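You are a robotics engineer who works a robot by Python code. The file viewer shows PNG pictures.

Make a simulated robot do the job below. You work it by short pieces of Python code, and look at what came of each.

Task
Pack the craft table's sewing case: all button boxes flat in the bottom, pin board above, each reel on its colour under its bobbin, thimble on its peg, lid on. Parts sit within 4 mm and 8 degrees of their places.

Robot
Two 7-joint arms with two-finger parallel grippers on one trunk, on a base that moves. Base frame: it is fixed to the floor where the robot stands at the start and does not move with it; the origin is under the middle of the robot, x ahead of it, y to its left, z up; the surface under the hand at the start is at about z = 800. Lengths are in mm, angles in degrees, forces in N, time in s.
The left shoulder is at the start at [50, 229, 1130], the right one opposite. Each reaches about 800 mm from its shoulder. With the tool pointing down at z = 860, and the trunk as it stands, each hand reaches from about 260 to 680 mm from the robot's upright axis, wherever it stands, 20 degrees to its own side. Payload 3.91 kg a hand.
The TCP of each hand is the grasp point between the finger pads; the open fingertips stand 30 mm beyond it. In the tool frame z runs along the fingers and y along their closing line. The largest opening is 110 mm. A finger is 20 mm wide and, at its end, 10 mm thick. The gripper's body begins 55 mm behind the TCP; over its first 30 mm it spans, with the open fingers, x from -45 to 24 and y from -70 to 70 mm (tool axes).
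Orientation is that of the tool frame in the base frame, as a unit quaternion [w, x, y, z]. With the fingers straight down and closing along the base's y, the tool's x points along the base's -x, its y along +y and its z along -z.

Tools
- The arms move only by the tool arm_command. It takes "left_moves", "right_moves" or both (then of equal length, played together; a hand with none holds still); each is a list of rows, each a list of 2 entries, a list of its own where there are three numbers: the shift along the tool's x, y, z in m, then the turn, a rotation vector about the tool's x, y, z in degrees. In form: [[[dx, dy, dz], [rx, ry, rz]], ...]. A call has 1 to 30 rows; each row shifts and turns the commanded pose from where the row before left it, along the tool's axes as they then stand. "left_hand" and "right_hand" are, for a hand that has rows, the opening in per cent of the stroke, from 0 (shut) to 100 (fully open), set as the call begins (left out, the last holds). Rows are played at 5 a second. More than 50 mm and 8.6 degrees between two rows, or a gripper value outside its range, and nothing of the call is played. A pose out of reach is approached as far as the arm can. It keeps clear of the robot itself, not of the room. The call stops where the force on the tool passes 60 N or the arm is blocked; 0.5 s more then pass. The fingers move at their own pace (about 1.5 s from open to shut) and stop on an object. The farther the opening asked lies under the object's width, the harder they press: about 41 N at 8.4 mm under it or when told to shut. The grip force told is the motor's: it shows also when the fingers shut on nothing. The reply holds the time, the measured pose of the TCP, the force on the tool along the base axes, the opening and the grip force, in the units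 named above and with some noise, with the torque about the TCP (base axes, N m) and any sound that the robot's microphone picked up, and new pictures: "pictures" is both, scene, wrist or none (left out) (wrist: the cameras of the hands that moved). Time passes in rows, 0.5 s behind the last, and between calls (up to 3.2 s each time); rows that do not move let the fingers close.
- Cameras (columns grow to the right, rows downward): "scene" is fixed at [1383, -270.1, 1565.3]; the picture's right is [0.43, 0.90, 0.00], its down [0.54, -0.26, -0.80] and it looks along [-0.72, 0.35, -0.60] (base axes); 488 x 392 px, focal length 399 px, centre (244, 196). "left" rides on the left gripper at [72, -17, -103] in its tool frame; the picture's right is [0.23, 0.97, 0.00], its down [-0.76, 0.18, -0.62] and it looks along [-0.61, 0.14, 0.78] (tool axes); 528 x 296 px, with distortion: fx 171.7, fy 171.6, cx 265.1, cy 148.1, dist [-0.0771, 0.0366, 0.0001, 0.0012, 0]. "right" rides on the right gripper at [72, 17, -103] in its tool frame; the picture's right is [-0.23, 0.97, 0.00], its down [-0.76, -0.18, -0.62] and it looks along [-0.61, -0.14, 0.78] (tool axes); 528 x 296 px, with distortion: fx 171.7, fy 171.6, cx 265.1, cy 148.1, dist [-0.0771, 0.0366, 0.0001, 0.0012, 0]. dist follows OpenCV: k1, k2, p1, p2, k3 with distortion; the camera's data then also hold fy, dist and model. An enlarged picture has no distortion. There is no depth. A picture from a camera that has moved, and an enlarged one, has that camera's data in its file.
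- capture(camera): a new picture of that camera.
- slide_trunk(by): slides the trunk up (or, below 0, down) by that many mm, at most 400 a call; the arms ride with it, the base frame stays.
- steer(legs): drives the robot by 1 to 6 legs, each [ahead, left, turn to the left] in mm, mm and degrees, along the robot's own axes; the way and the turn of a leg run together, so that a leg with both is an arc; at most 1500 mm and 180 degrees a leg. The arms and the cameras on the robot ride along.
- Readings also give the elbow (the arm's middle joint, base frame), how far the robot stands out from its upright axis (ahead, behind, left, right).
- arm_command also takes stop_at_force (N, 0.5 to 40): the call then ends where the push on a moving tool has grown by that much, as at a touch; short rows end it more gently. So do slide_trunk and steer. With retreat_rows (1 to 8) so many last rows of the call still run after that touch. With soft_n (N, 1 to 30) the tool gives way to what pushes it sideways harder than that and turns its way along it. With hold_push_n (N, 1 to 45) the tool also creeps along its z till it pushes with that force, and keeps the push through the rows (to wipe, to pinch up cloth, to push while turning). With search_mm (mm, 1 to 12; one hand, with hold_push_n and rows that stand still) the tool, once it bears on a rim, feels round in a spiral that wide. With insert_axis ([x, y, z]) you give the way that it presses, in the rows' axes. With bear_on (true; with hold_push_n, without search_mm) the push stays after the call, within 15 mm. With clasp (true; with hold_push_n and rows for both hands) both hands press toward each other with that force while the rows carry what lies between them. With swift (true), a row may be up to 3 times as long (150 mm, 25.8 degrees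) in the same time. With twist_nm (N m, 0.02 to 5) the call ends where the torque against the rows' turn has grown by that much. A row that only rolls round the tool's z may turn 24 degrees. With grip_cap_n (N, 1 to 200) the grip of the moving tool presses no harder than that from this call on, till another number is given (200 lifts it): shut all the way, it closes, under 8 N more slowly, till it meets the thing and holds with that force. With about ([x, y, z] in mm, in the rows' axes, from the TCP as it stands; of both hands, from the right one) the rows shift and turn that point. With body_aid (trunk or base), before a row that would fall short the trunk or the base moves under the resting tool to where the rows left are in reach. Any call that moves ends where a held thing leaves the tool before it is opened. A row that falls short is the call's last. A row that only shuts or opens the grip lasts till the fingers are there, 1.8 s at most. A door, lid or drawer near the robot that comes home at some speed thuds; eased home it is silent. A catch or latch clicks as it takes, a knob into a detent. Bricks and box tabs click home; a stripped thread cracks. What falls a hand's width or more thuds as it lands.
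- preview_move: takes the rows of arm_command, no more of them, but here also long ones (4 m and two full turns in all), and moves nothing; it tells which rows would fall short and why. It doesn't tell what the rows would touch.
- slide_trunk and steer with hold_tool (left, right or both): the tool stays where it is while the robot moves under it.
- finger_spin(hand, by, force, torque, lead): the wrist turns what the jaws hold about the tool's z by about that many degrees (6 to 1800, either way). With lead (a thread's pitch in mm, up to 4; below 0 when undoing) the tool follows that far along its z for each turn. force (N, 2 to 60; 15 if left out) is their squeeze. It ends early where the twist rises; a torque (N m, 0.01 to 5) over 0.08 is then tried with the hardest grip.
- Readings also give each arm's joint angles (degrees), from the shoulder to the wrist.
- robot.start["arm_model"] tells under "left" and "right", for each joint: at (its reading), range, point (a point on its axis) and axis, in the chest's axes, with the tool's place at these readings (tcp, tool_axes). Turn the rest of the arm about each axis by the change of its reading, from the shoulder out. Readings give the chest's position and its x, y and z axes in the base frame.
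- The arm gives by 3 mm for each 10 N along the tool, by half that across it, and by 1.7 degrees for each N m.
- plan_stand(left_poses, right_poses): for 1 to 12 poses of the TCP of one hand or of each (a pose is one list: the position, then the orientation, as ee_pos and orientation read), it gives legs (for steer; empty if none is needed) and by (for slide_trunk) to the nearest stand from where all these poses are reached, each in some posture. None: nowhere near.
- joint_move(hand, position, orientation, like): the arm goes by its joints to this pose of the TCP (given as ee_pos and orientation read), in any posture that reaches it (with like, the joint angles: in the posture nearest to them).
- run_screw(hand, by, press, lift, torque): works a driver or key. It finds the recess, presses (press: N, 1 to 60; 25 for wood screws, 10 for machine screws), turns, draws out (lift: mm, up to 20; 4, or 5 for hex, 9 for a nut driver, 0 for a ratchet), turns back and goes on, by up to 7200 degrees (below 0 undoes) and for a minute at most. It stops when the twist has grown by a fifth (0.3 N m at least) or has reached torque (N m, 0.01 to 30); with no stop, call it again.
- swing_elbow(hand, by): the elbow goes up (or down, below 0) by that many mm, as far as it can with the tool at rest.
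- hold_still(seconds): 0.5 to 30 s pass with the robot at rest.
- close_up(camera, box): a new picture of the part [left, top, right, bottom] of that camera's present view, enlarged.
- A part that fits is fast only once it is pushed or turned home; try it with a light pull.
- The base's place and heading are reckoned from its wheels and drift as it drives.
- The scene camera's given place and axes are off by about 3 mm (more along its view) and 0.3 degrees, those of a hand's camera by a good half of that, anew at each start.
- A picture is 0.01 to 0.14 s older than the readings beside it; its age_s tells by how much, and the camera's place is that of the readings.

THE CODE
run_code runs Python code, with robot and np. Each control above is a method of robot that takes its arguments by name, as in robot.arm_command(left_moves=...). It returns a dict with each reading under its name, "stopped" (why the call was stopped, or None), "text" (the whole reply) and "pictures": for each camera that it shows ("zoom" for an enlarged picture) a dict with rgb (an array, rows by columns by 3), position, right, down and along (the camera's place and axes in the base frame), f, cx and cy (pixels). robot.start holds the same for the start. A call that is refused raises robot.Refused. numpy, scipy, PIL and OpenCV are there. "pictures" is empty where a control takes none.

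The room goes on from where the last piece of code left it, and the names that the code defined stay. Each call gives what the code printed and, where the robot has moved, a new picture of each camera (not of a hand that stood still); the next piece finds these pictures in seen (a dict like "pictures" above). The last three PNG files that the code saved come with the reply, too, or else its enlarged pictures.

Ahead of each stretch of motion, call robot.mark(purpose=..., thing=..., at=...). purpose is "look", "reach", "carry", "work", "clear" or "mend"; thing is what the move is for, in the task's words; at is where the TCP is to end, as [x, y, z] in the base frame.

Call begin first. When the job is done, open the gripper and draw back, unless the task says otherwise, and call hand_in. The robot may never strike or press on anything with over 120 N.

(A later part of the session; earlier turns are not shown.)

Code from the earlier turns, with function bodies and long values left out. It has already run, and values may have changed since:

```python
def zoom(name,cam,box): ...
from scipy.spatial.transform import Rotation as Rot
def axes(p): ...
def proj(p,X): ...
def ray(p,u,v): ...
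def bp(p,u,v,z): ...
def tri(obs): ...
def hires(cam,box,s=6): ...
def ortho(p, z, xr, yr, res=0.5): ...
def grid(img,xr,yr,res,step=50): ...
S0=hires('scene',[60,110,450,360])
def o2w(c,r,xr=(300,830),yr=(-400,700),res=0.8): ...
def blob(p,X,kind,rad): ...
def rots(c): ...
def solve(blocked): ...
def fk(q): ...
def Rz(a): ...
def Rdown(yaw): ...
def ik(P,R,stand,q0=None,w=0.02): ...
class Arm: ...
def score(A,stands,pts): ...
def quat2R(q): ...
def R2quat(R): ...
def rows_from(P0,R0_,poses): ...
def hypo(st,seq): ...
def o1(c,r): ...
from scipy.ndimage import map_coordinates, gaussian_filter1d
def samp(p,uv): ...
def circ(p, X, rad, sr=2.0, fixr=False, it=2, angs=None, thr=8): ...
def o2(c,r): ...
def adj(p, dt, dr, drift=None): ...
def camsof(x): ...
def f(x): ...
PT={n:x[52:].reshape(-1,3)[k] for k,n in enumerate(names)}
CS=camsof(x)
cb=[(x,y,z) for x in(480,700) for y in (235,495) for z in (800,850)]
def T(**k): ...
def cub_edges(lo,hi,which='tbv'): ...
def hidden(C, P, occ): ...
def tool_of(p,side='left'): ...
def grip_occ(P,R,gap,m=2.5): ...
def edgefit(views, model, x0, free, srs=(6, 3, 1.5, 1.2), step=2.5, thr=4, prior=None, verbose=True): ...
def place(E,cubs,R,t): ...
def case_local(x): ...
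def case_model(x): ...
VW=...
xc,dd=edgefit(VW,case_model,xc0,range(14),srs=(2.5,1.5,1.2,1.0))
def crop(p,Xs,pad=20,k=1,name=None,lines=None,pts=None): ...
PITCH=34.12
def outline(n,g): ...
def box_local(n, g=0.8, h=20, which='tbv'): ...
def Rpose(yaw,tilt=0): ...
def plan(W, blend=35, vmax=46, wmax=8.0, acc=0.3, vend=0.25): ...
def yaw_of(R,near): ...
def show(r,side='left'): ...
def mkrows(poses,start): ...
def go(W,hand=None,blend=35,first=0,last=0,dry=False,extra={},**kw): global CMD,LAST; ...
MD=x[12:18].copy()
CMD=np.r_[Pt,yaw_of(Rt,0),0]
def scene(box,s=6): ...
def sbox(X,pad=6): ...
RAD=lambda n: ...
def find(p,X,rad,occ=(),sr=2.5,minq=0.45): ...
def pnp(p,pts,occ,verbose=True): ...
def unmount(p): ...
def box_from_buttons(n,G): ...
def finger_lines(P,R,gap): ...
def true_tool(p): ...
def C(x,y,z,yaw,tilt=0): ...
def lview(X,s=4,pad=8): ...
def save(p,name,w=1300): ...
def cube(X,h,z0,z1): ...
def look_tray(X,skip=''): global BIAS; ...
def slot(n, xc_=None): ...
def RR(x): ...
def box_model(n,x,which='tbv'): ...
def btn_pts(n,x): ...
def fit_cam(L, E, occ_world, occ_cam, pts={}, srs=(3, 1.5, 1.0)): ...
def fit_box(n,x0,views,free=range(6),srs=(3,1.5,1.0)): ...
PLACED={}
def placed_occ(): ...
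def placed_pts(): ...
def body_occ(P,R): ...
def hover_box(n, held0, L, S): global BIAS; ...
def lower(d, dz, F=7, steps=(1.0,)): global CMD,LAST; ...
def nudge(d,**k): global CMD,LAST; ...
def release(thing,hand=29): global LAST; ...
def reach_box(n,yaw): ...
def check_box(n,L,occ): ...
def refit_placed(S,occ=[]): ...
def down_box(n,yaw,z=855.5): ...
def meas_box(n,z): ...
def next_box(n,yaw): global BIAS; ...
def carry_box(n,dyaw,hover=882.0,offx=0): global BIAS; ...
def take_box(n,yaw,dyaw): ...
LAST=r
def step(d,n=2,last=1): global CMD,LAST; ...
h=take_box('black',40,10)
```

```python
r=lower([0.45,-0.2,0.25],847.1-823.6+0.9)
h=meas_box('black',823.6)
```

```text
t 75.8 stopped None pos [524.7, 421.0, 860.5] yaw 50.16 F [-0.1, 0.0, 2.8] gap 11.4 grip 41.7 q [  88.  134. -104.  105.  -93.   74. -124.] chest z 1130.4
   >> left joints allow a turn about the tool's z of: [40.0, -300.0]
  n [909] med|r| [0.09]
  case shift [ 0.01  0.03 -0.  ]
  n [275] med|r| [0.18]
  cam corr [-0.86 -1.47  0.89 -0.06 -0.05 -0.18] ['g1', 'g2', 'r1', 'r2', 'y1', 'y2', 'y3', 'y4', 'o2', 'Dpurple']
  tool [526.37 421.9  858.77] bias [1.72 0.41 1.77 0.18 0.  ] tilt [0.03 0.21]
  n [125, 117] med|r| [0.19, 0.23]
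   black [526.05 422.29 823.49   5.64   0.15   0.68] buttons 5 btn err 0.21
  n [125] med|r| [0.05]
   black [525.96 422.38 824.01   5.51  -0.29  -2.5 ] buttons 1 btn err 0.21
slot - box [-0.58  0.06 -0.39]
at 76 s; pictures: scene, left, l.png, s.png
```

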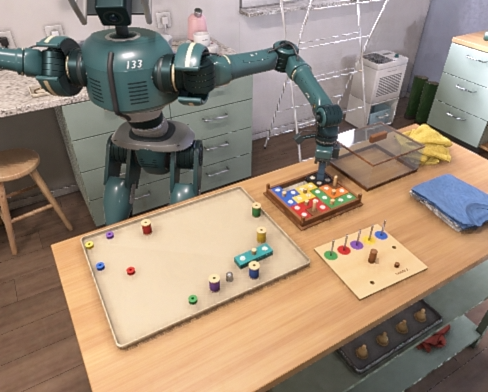

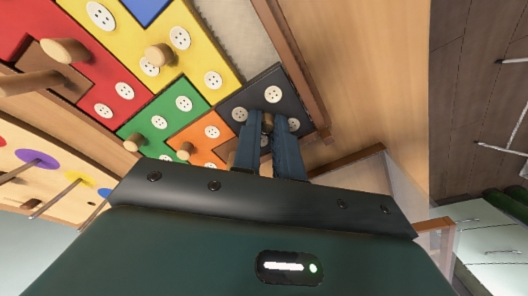

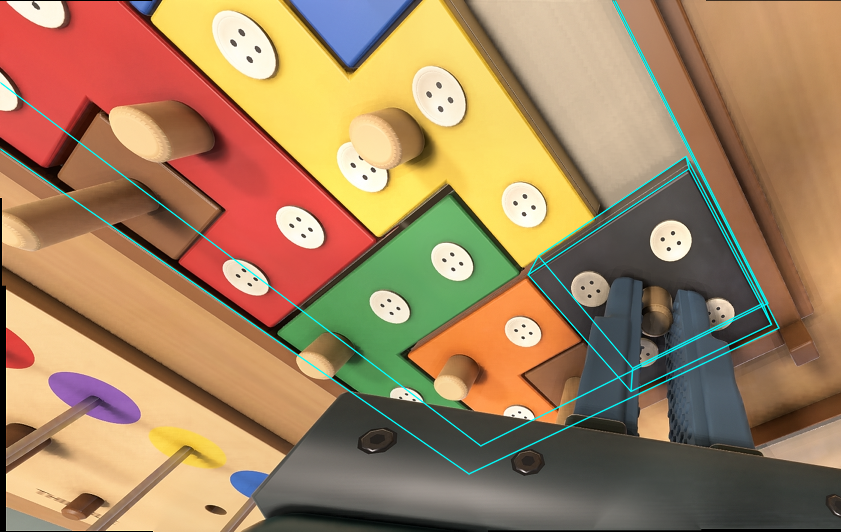

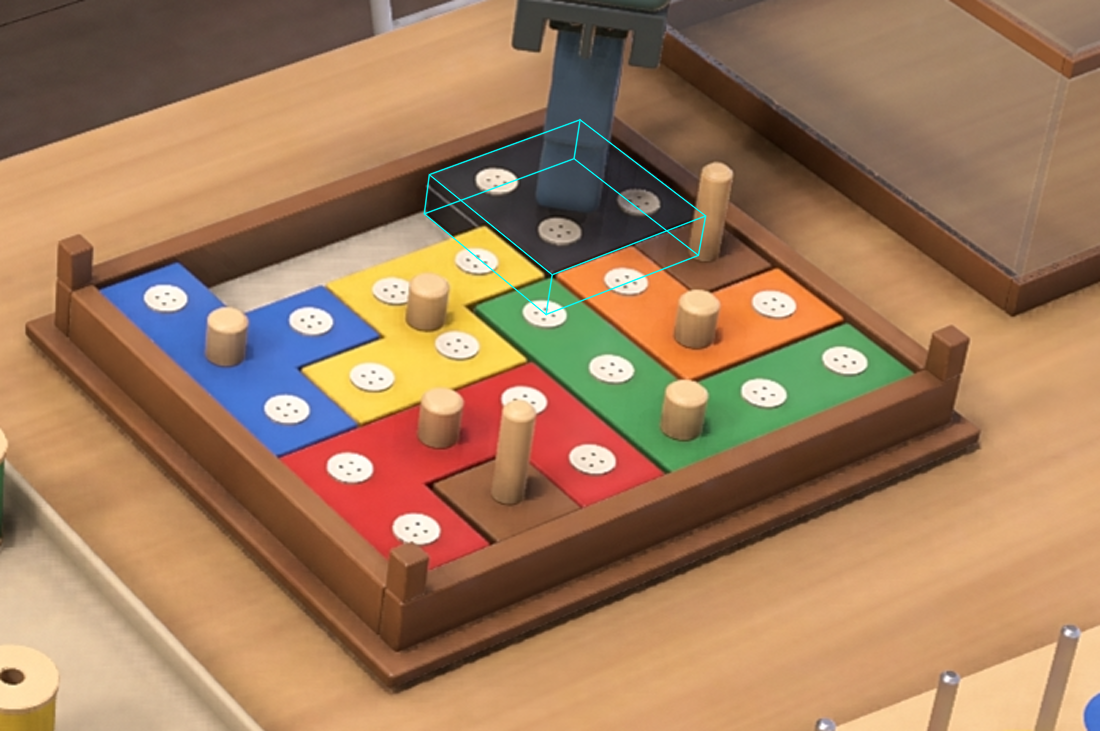

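```python
PLACED['black']=np.r_[h[:2],823.6,h[3],0,0]
release('black button box')
TB=np.array([2.5,-0.6,1.0,0.1,0])
x_=next_box('teal',24)
```

```text
released, gap 31.5 [-0.1, -0.2, 0.3] None
14 rows
t 79.9 stopped None pos [735.2, 79.4, 873.0] yaw 23.90 F [0.5, 0.3, -0.1] gap 31.5 grip 0.1 q [  80.   71.  -89.   87.  -93.   81. -106.] chest z 1131.4
   >> left joints allow a turn about the tool's z of: [60.0, -270.0]
 pnp ['t1', 'Bgreen', 'Ryellow', 'Rpurple'] [-0.62 -2.15  2.48 -0.03  0.13 -0.11] rms mm 0.02
 tool [735.72  79.29 872.73] bias [ 3.15 -0.93  0.73  0.03  0.  ] tilt [-0.27 -0.03]
  n [124, 135] med|r| [0.03, 0.19]
   teal [735.03  79.61 820.5    6.31   0.     0.  ] buttons 3 btn err 0.11
  moved by [-0.04 -0.01  0.   -0.01]
  n [111] med|r| [0.15]
   green [650.03 382.3  823.5    5.13   0.     0.  ] buttons 4 btn err 0.12
     change [-0.12  0.05  0.   -0.04] off slot [ 0.96  0.   -0.12]
  n [104] med|r| [0.07]
   red [621.35 310.53 823.6  185.02   0.     0.  ] buttons 3 btn err 0.24
     change [-0.07  0.18  0.   -0.13] off slot [ 0.02 -0.69 -0.23]
  n [47] med|r| [0.22]
   blue [557.83 270.4  823.6    6.64   0.     0.  ] buttons 1 btn err 0.05
     change [1.03 0.15 0.   1.39] off slot [ 1.34 -0.61  1.4 ]
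  n [113] med|r| [0.12]
   yellow [567.71 339.31 823.6  -85.08   0.     0.  ] buttons 4 btn err 0.06
     change [ 0.01  0.01  0.   -0.11] off slot [ 0.46 -1.22 -0.32]
  n [92] med|r| [0.1]
   orange [612.29 413.8  823.6  275.2    0.     0.  ] buttons 2 btn err 0.09
     change [0.04 0.   0.   0.04] off slot [ 0.32  0.65 -0.04]
  n [105] med|r| [0.35]
   black [526.27 422.26 823.6    5.19   0.     0.  ] buttons 3 btn err 0.03
     change [ 0.21 -0.03  0.   -0.45] off slot [ 0.8  -0.09 -0.05]
at 80 s; pictures: scene, left, l.png, s.png
```

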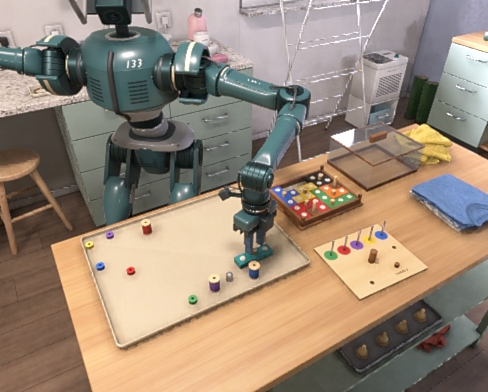

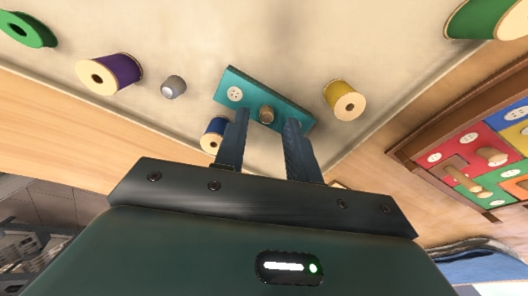

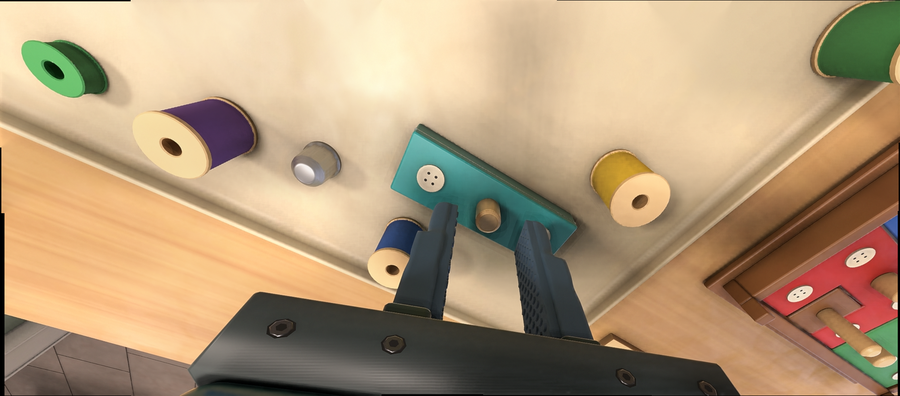

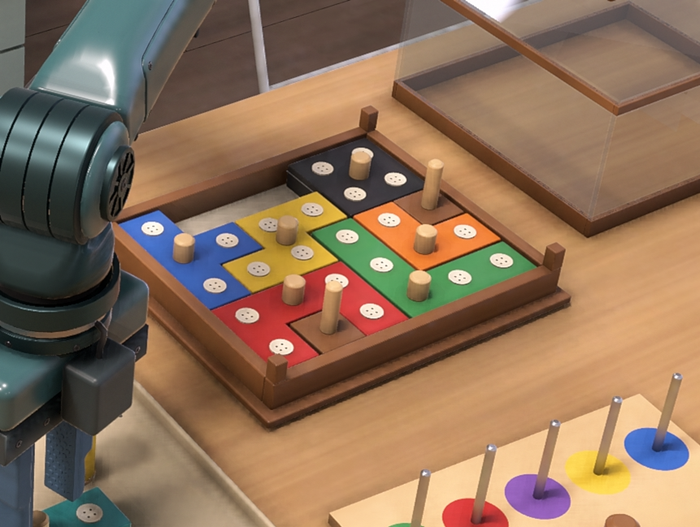

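```python
PLACED['black']=np.array([526.2,422.27,823.6,5.3,0,0])
BIAS=np.array([3.1,-0.8,0.9,0.05,0])
h=take_box('teal',24,-1)
```

```text
4 rows
t 81.1 stopped None pos [735.0, 79.9, 856.7] yaw 24.01 F [-0.3, 0.8, -0.3] gap 31.5 grip 0.1 q [  78.   71.  -90.   87.  -93.   79. -106.] chest z 1131.4
   >> left joints allow a turn about the tool's z of: [60.0, -270.0]
 pnp ['t1', 'Bgreen', 'Ryellow', 'Rpurple'] [ 0.08 -0.46  0.49 -0.07  0.06 -0.08] rms mm 0.02
 tool [734.63  80.07 856.36] bias [ 2.66 -0.36  1.76  0.03  0.  ] tilt [-0.22 -0.07]
  n [114, 130] med|r| [0.05, 0.17]
   teal [735.01  79.59 820.5    6.34   0.     0.  ] buttons 3 btn err 0.29
  moved by [-0.05 -0.04  0.    0.03]
knob in tool [-0.15 -0.59 -0.  ]
17 rows
t 85.0 stopped None pos [516.1, 334.4, 883.0] yaw 22.96 F [0.5, 0.6, -0.5] gap 11.5 grip 41.7 q [  88.  134. -100.  122.  -95.   80. -135.] chest z 1125.8
   >> left joints allow a turn about the tool's z of: [30.0, -310.0]
  n [820] med|r| [0.08]
  case shift [ 0.04  0.03 -0.01]
  n [485] med|r| [0.18]
  cam corr [ 1.66  0.92  4.55 -0.33  0.6  -0.09] ['r3', 'b1', 'b2', 'b3', 'y4', 'k1', 'k2', 'k4']
  tool [514.86 334.44 881.54] bias [ 0.02 -0.64  0.14  0.16  0.  ] tilt [0.57 0.37]
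  n [116, 143] med|r| [0.05, 0.12]
   teal [515.62 335.36 846.52   6.83   0.32  -1.2 ] buttons 3 btn err 0.26
  n [116] med|r| [0.03]
   teal [515.85 335.32 845.91   6.71  -0.02  -0.96] buttons 1 btn err 0.04
slot - box [ 0.66  0.48 -1.59]
at 85 s; pictures: scene, left, l.png, s.png
```

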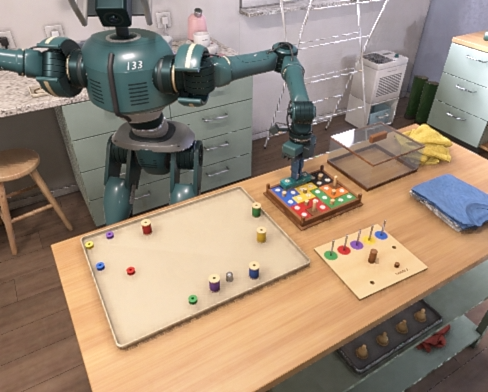

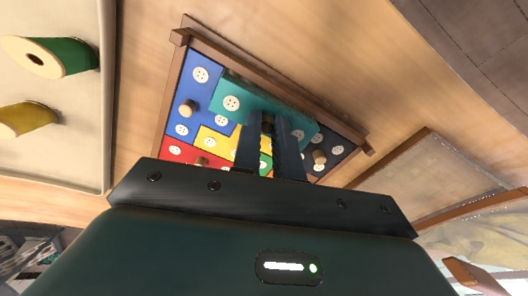

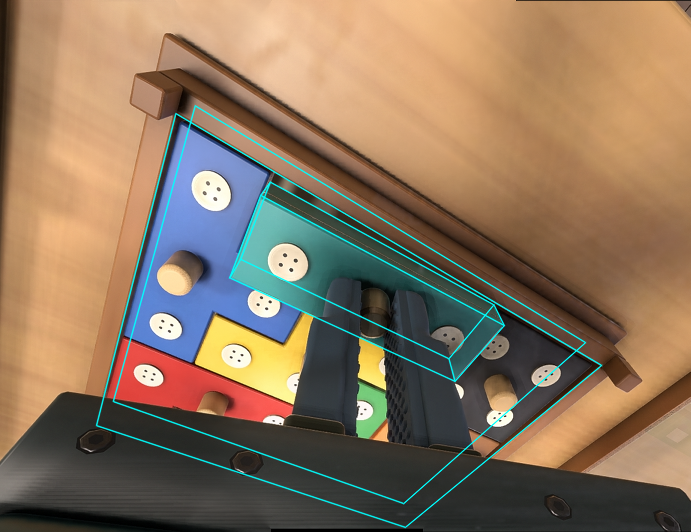

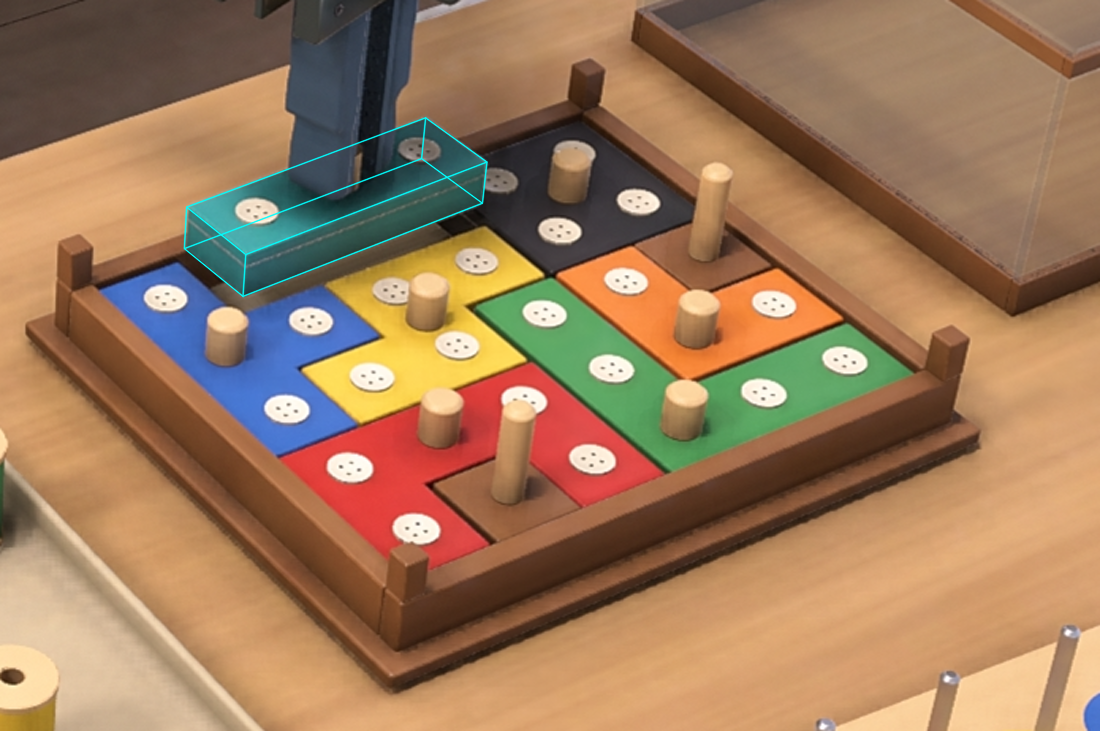

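```python
L=lview(cb,5);S=scene(sbox(cb+[[580,360,900]]))
og=grip_occ(*true_tool(L),11.5);oh=box_model('teal',h)[1]
Lc=pnp(L,placed_pts(),og+oh+case_model(xc)[1]+placed_occ());Pt,Rt=true_tool(Lc);print(Pt,Rt[:2,2]*57.3,yaw_of(Rt,23),Pt-CMD[:3])
oc=case_model(xc)[1];vs=[(Lc,og+oc),(S,og+body_occ(Pt,Rt)+oc)]
h=fit_box('teal',h,vs);fit_box('teal',h,vs[:1]);fit_box('teal',h,vs[1:],free=[0,1,3]);print(slot('teal')[0]-h[[0,1,3]])
crop(Lc,cb,0,1.0,'l',lines=np.concatenate([box_model('teal',h)[0],case_model(xc)[0][:16]]),pts=list(placed_pts().values()))
```

```text
pnp ['r3', 'b1', 'b2', 'b3', 'y4', 'k1', 'k2', 'k4'] [ 0.24 -2.02  1.9  -0.02  0.03 -0.08] rms mm 0.05
[515.   334.69 882.49] [0.01 0.04] 22.905047026858398 [ 0.16 -0.4   1.09]
  n [118, 143] med|r| [0.06, 0.17]
   teal [515.75 335.41 846.59   6.94   0.21  -0.56] buttons 3 btn err 0.16
  n [118] med|r| [0.03]
   teal [515.67 335.35 846.83   6.72  -0.28  -0.34] buttons 1 btn err 0.05
  n [143] med|r| [0.2]
   teal [515.8  335.49 846.59   6.91   0.21  -0.56] buttons 2 btn err 0.06
[ 0.53  0.43 -1.7 ]
at 85 s; pictures: l.png
```

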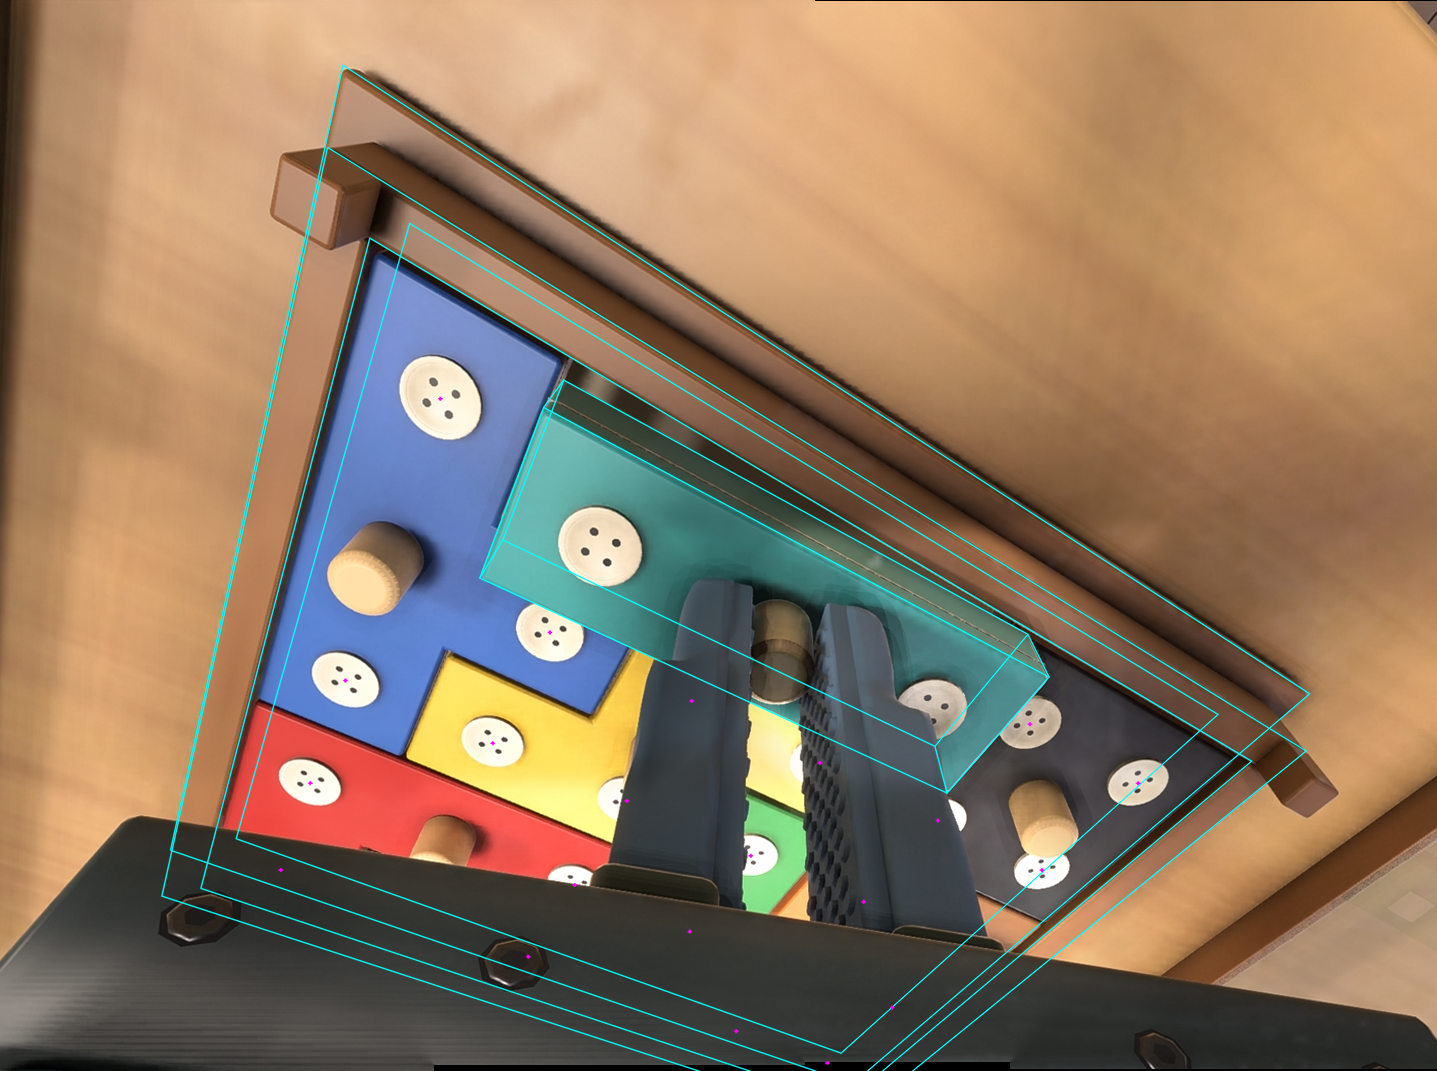

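```python
r=lower([0.35,0.2,-1.6],846.7-823.6+0.9)
L=lview(cb,5);S=scene(sbox(cb+[[580,360,900]]))
h0=np.r_[slot('teal')[0][:2],823.6,5.25,0,0]
og=grip_occ(*true_tool(L),11.5);oh=box_model('teal',h0)[1]
Lc=pnp(L,placed_pts(),og+oh+case_model(xc)[1]+placed_occ());Pt,Rt=true_tool(Lc);print(Pt,Pt-CMD[:3]);BIAS=np.r_[Pt-CMD[:3],0,0]
oc=case_model(xc)[1]+placed_occ();vs=[(Lc,og+oc),(S,og+body_occ(Pt,Rt)+oc)]
h=fit_box('teal',h0,vs);print(slot('teal')[0]-h[[0,1,3]]);save(S,'s')
```

```text
t 86.8 stopped None pos [515.9, 335.9, 861.6] yaw 21.20 F [-0.2, 0.3, 2.0] gap 11.5 grip 41.0 q [  88.  133. -104.  121.  -97.   76. -136.] chest z 1123.1
   >> left joints allow a turn about the tool's z of: [30.0, -320.0]
 pnp ['b1', 'b2', 'b3', 'y4', 'k1', 'k2', 'k4'] [ 1.41 -0.99  1.24 -0.07  0.04  0.  ] rms mm 0.04
[516.31 336.07 859.43] [1.12 0.79 2.03]
  n [73, 77] med|r| [0.11, 0.08]
   teal [517.08 336.92 823.36   5.19  -0.09   1.91] buttons 3 btn err 0.27
[-0.8  -1.07  0.05]
at 87 s; pictures: scene, left, s.png
```

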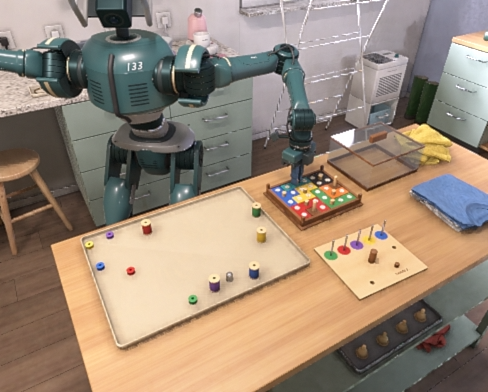

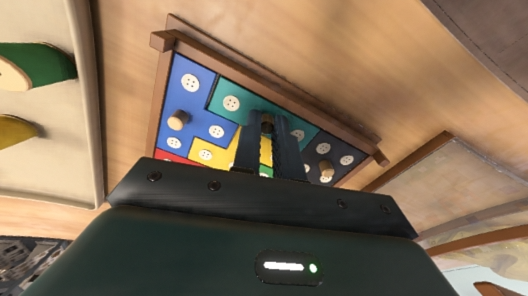

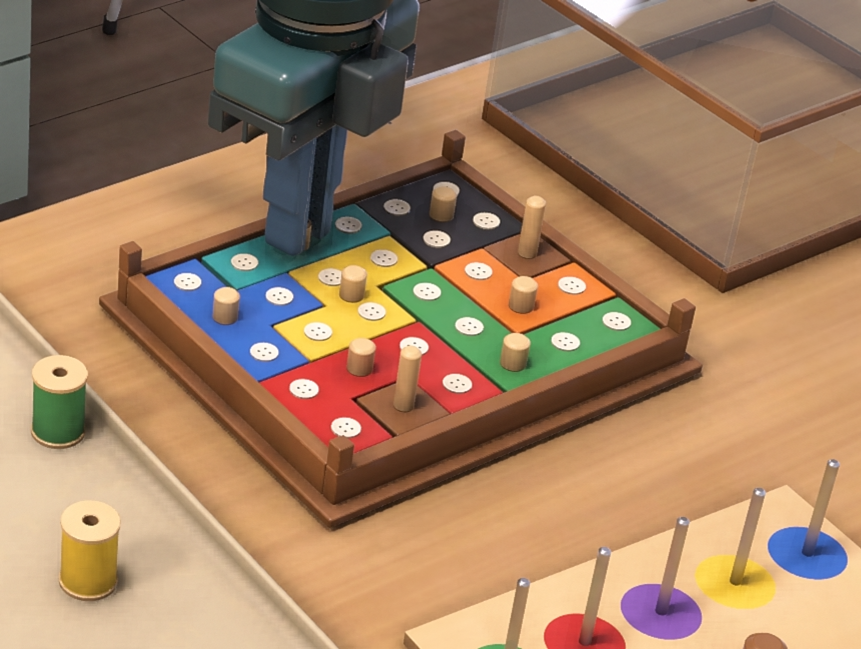

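```python
PLACED['teal']=np.r_[h[:2],823.6,h[3],0,0]
def sil(p,c,r,z0,z1,sr=1.5,occ=()):
    # the two side edges of an upright cylinder: returns sideways offset of the axis, radius, side direction
    d=np.array(c[:2])-p['position'][:2];D=np.linalg.norm(d);n=np.array([-d[1],d[0]])/D
    zs=np.linspace(z0,z1,25);s=np.arange(-sr,sr,0.04);out=[]
    for sg in(-1,1):
        P=np.zeros((len(zs),len(s),3));P[...,:2]=np.array(c[:2])+n*(sg*r+s)[None,:,None];P[...,2]=zs[:,None]
        vis=~hidden(p['position'],P[:,len(s)//2],occ)
        if vis.sum()<4: return None
        v=samp(p,proj(p,P))[vis];g=np.linalg.norm(gaussian_filter1d(v,3,axis=1,order=1,mode='nearest'),axis=2)
        g=(g/(g.max(1,keepdims=True)+0.3)).mean(0);out.append(sg*r+s[g.argmax()])
    return (out[0]+out[1])/2,(out[1]-out[0])/2*np.sqrt(1-(r/D)**2),n
def cylfit(views,c,r,z0,z1,sr=1.5):
    c=np.array(c[:2],float)
    for it in range(2):
        m=[sil(p,c,r,z0,z1,sr if it==0 else 0.8,oc) for p,oc in views];m=[a for a in m if a is not None]
        A=np.array([a[2] for a in m]);b=np.array([a[0] for a in m]);dx=np.linalg.solve(A.T@A+1e-3*np.eye(2),A.T@b);c=c+dx;r=np.mean([a[1] for a in m])
    return c,np.array([a[1] for a in m]),b-A@dx
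def board_edges(x):
    a,b,t=x[6:9];return place(cub_edges((-a,-b,-t),(a,b,0)),[((-a,-b,-t),(a,b,0))],RR(x),np.array(x[:3]))
Sb=scene([305,205,435,305]);vb=[(Sb,[]),(CS[3],VW[3][1]),(CS[1],VW[1][1])]
xb,_=edgefit(vb,board_edges,[863.5,355.5,806,1.85,0,0,94.5,111.5,6],[0,1,2,3,6,7,8],srs=(4,2,1.2,1));print('board',xb)
Rb=RR(xb);toloc=lambda X:Rb.T@(np.r_[X[:2],806]-np.r_[xb[:2],806])
for n in PT:
    if n[0] in 'DH': print(n,toloc(PT[n])[:2],PT[n][2].round(2),circ(Sb,np.r_[PT[n][:2],806],RAD(n),1.5)[0]-PT[n])
v2=vb[:2]
for nm,uv,rr,z1 in [('handle',(473,476),9,835),('tpeg',(625,617),5.7,814)]:
    X=bp(CS[0],*proj(S0,o2(*uv)),806);c,rs,e=cylfit(v2,X,rr,809,z1,2.5);print(nm,c,toloc(c),rs,e)
    if nm=='handle': HND=c
    else: TPG=c
for n in ['green','red','purple','yellow']:
    c,rs,e=cylfit(v2,PT['D'+n],2.3,815,850);print(n,c-PT['D'+n][:2],rs)
def ztop(p,uv,c):
    d=ray(p,*uv);t=((np.array(c[:2])-p['position'][:2])@d[:2])/(d[:2]@d[:2]);return p['position'][2]+t*d[2]
print('handle top',ztop(CS[0],proj(S0,o2(578,388)),HND),'tpeg top',ztop(CS[0],proj(S0,o2(657,593)),TPG),'pin top',[ztop(CS[0],proj(S0,o2(*uv)),PT['D'+n]) for n,uv in [('green',(337,117)),('purple',(648,111)),('blue',(957,104))]])
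PEG=[]
for ij in[(4,1),(2,5)]:
    X=xc[:2]+Rz(xc[2])[:2,:2]@((np.array(ij)-[2,2.5])*PITCH);c,rs,e=cylfit(VW,X,4.7,828,852);PEG.append(c);print('peg',X,c,rs,e,(np.array(ij)-[2,2.5])*PITCH)
crop(Sb,cube(xb,115,800,865),5,None,'b',lines=board_edges(xb)[0],pts=[np.r_[HND,806],np.r_[TPG,806]])
```

```text
n [456, 452, 98] med|r| [0.05, 0.06, 0.13]
board [862.21 355.43 805.81   1.85   0.     0.    93.9  111.07   7.45]
Dgreen [-52.18 -86.32] 806.19 [-0.19  0.17 -0.19]
Dred [-52.19 -43.17] 806.14 [-0.16  0.15 -0.14]
Dpurple [-52.2   -0.04] 806.23 [-0.15  0.19 -0.23]
Dyellow [-52.14  43.15] 806.19 [-0.15  0.12 -0.19]
Dblue [-52.19  86.28] 806.24 [-0.18  0.18 -0.24]
H1 [ 68.28 -51.23] 805.81 [ 0.08 -0.1   0.19]
H2 [-0.02 85.26] 805.79 [ 0.13 -0.18  0.21]
handle [874.52 350.74] [12.15 -5.08  0.  ] [8.94 8.86] [0. 0.]
tpeg [916.06 397.27] [55.17 40.08  0.  ] [5.88 5.94] [-0.  0.]
green [ 0.03 -0.03] [2.66 2.66]
red [-0. -0.] [2.65 2.67]
purple [-0.    0.03] [2.63 2.65]
yellow [-0.04 -0.02] [2.65 2.65]
handle top 843.471053474065 tpeg top 817.1838408902317 pin top [np.float64(861.2009156842843), np.float64(861.306482068341), np.float64(861.2361263438943)]
peg [655.31 314.35] [655.29 314.35] [5.01 5.09 5.01] [-0.01 -0.02  0.02] [ 68.24 -51.18]
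peg [574.87 444.02] [575.44 444.08] [5.08 5.04 5.12 4.98] [ 0.37  0.42  0.31 -0.83] [ 0.  85.3]
at 87 s; pictures: b.png
```

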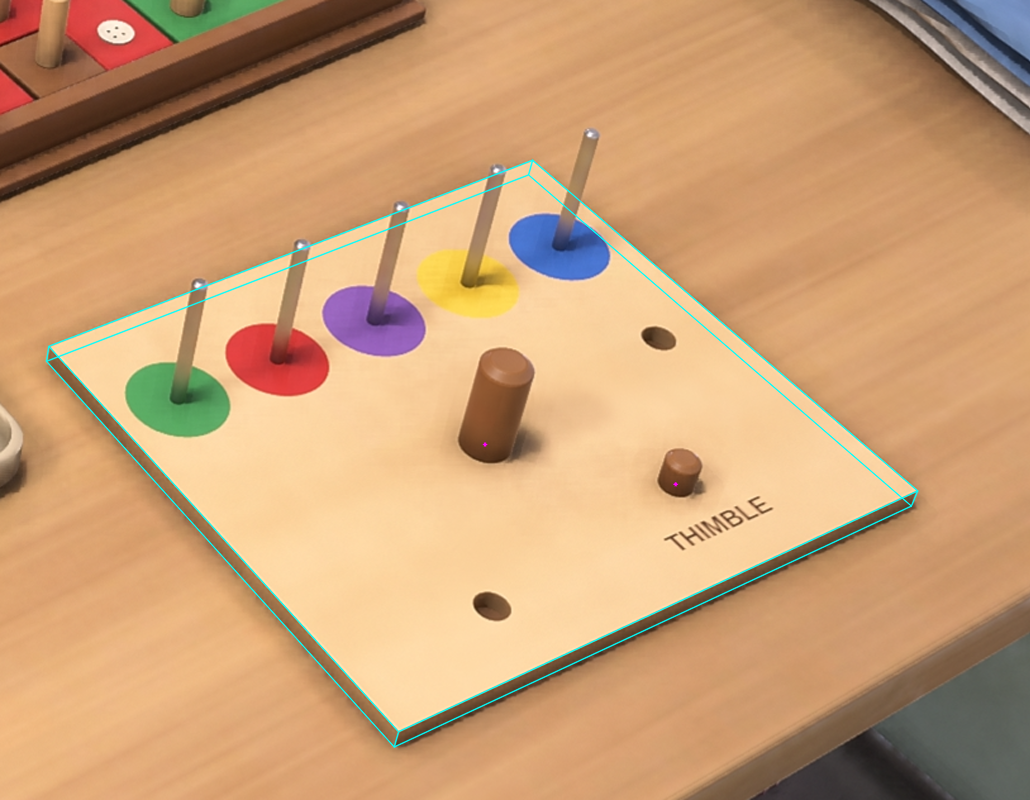

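```python
release('teal button box',hand=33)
BY,BT=22,-20
zt=Rpose(BY,BT)[:,2];GP=np.r_[HND,828.5]-15*zt;print(GP)
BIAS=np.array([2.0,0,1.0,0,0])
robot.mark(purpose='reach',thing='pin board',at=GP.round(1).tolist())
r=go([np.r_[CMD[:2],925,CMD[3:]],C(GP[0],GP[1],925,BY,BT),C(GP[0],GP[1],880,BY,BT)],blend=[(40,60),(45,30)],last=1)
L=lview(cube(HND,120,806,806));occ=grip_occ(*true_tool(L),LAST['left_finger_gap'])
Lc=pnp(L,{k:v for k,v in PT.items() if k[0] in 'DH'},occ);Pt,Rt=true_tool(Lc);print(Pt,Pt-CMD[:3],Rot.from_matrix(Rt@Rpose(BY,BT).T).as_rotvec(degrees=True));save(L,'l')
S=scene(sbox(cb));refit_placed(S);save(S,'s')
Sb=scene([305,205,435,305]);x_,_=edgefit([(Sb,grip_occ(Pt,Rt,36)+body_occ(Pt,Rt))],board_edges,xb,[0,1,3],srs=(4,2,1.2,1));print(x_-xb)
```

```text
released, gap 36.6 [-0.4, 0.4, -0.8] None
[869.77 348.82 842.6 ]
14 rows
t 90.8 stopped None pos [868.2, 347.8, 881.4] yaw 22.13 F [-0.4, 1.0, 0.0] gap 36.6 grip 0.1 q [  78.   76.  -91.   45.  -93.   61. -153.] chest z 1131.9
   >> left joints allow a turn about the tool's z of: [20.0, -320.0]
 pnp ['Dyellow', 'Dblue', 'H1', 'H2'] [-0.72 -0.27  1.17  0.03  0.05 -0.18] rms mm 0.02
[870.52 348.64 880.47] [ 2.76 -0.18  1.47] [-0.11 -0.06  0.08]
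  n [98] med|r| [0.18]
   green [650.05 382.23 823.5    5.08   0.     0.  ] buttons 2 btn err 0.09
     change [-0.1  -0.02  0.   -0.09] off slot [ 0.98 -0.07 -0.16]
  n [105] med|r| [0.08]
   red [621.4  310.51 823.6  185.     0.     0.  ] buttons 3 btn err 0.21
     change [-0.02  0.16  0.   -0.15] off slot [ 0.07 -0.71 -0.25]
  n [78] med|r| [0.09]
   blue [556.73 270.44 823.6    5.27   0.     0.  ] buttons 3 btn err 0.19
     change [-0.07  0.19  0.    0.02] off slot [ 0.23 -0.57  0.03]
  n [113] med|r| [0.13]
   yellow [567.72 339.29 823.6  -85.04   0.     0.  ] buttons 4 btn err 0.05
     change [ 0.02 -0.01  0.   -0.07] off slot [ 0.48 -1.23 -0.28]
  n [82] med|r| [0.14]
   orange [612.23 413.86 823.6  275.24   0.     0.  ] buttons 2 btn err 0.21
     change [-0.02  0.06  0.    0.08] off slot [ 0.26  0.7  -0.  ]
  n [94] med|r| [0.42]
   black [526.28 422.34 823.6    5.13   0.     0.  ] buttons 3 btn err 0.03
     change [ 0.08  0.07  0.   -0.17] off slot [ 0.81 -0.   -0.12]
  n [91] med|r| [0.13]
   teal [516.87 336.39 823.6    5.07   0.     0.  ] buttons 2 btn err 0.19
     change [-0.22 -0.52  0.   -0.12] off slot [ 0.59  0.55 -0.18]
  n [408] med|r| [0.04]
[-0.02 -0.01  0.    0.02  0.    0.    0.    0.    0.  ]
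at 91 s; pictures: scene, left, l.png, s.png
```

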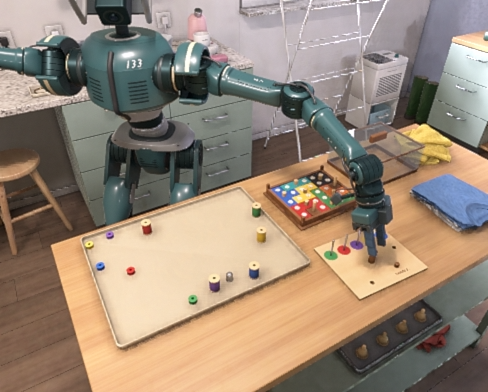

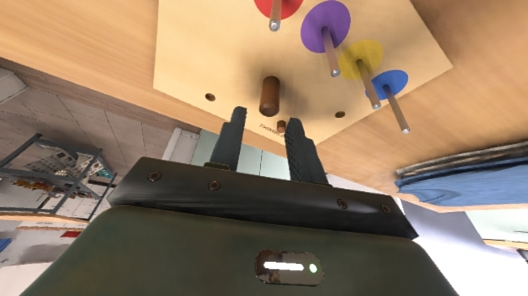

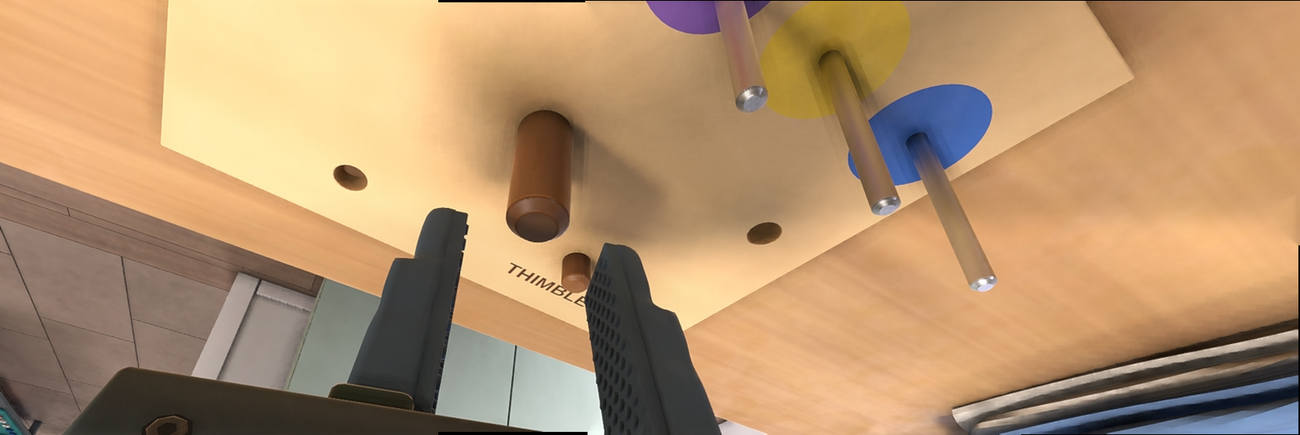

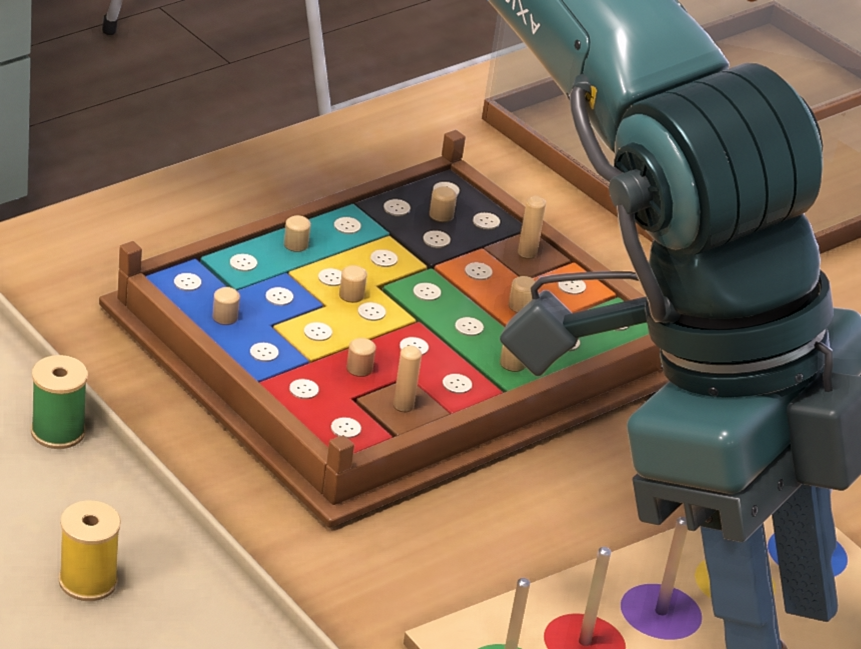

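```python
BIAS=np.array([2.7,-0.2,1.4,0.08,0])
r=go([C(*GP,BY,BT)],vmax=16,acc=0.5)
Lg=lview(cube(HND,120,806,806)+cube(HND,60,806,806));occ=grip_occ(*true_tool(Lg),LAST['left_finger_gap'])
Lgc=pnp(Lg,{k:v for k,v in PT.items() if k[0] in 'DH'},occ);Pt,Rt=true_tool(Lgc);print(Pt,Pt-CMD[:3],Rot.from_matrix(Rt@Rpose(BY,BT).T).as_rotvec(degrees=True));save(Lg,'l')
print('handle in tool',Rt.T@(np.r_[HND,828.5]-Pt))
Sb=scene(sbox(cube(xb,115,800,930)));x_,_=edgefit([(Sb,grip_occ(Pt,Rt,36)+body_occ(Pt,Rt))],board_edges,xb,[0,1,3],srs=(4,2,1.2,1));print(x_-xb);save(Sb,'s')
```

```text
5 rows
t 92.1 stopped None pos [868.4, 347.7, 842.8] yaw 22.13 F [-0.1, -0.3, -0.5] gap 36.6 grip 0.0 q [  73.   74.  -91.   42.  -89.   56. -154.] chest z 1131.9
   >> left joints allow a turn about the tool's z of: [10.0, -320.0]
 pnp ['Dred', 'Dpurple', 'Dyellow', 'Dblue', 'H1', 'H2'] [-0.32 -0.33  1.54  0.02  0.05 -0.16] rms mm 0.02
[869.27 349.59 842.72] [2.2  0.57 1.52] [-0.05 -0.17  0.08]
handle in tool [-0.08 -0.88 15.18]
  n [363] med|r| [0.03]
[-0.02  0.02  0.    0.01  0.    0.    0.    0.    0.  ]
at 92 s; pictures: scene, left, l.png, s.png
```

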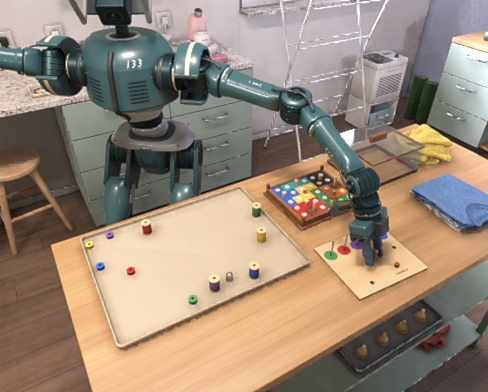

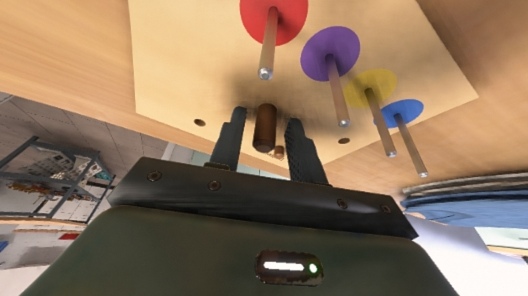

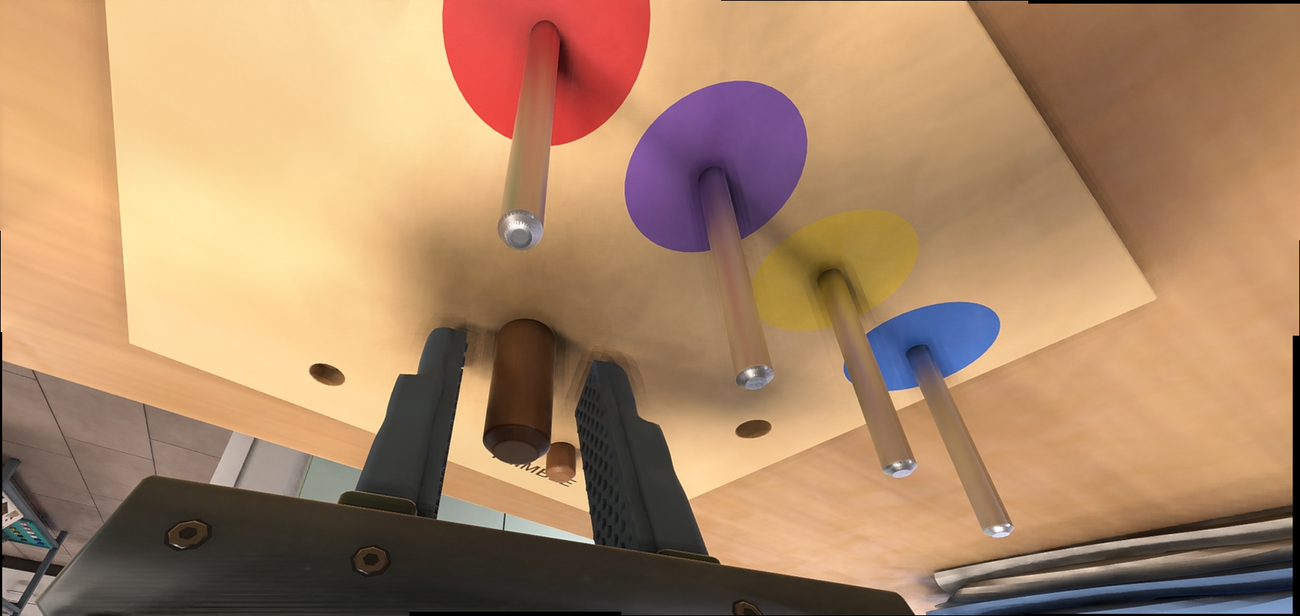

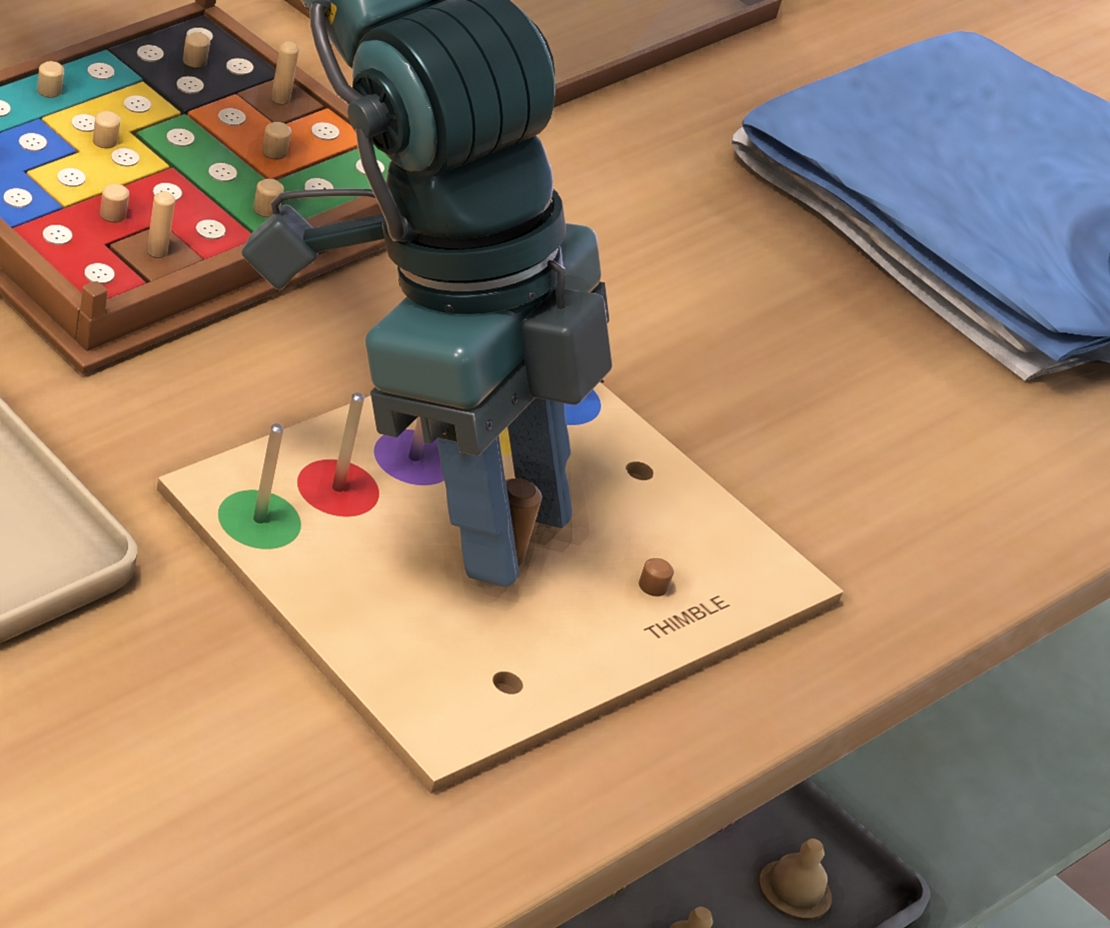

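```python
dy=xc[2]-xb[3];hl=toloc(HND)[:2];HT=xc[:2]+Rz(xc[2])[:2,:2]@hl
TP=np.r_[HT,0]-15.2*Rpose(BY+dy,BT)[:,2];print(HT,TP)
BIAS=np.array([1.3,0.3,1.2,0.08,0])
robot.mark(purpose='carry',thing='pin board',at=[TP[0],TP[1],884.5])
BL={k:np.r_[toloc(v)[:2],0.3 if k[0]=='D' else 0] for k,v in PT.items() if k[0] in 'DH'}
for k in BL: PT.pop(k)
r=go([np.r_[CMD[:2],932,CMD[3:]],C(TP[0],TP[1],932,BY+dy,BT),C(TP[0],TP[1],907,BY+dy,BT)],hand=0,first=1,last=3,blend=[(45,50),(45,20)],vmax=36,acc=0.25)
L=hires('left',[0,0,528,200],4);L=adj(L,MD[:3],MD[3:]);save(L,'l');S=scene(sbox(cb+cube([582,359],115,860,930)));save(S,'s')
```

```text
[595.24 355.13] [590.55 352.9   14.28]
18 rows
t 96.4 stopped None pos [590.4, 352.9, 907.6] yaw 25.44 F [-0.9, -0.4, -2.8] gap 17.4 grip 41.1 q [  89.  131.  -98.  121. -110.   70. -126.] chest z 1127.5
   >> left joints allow a turn about the tool's z of: [50.0, -320.0]
at 96 s; pictures: scene, left, l.png, s.png
```

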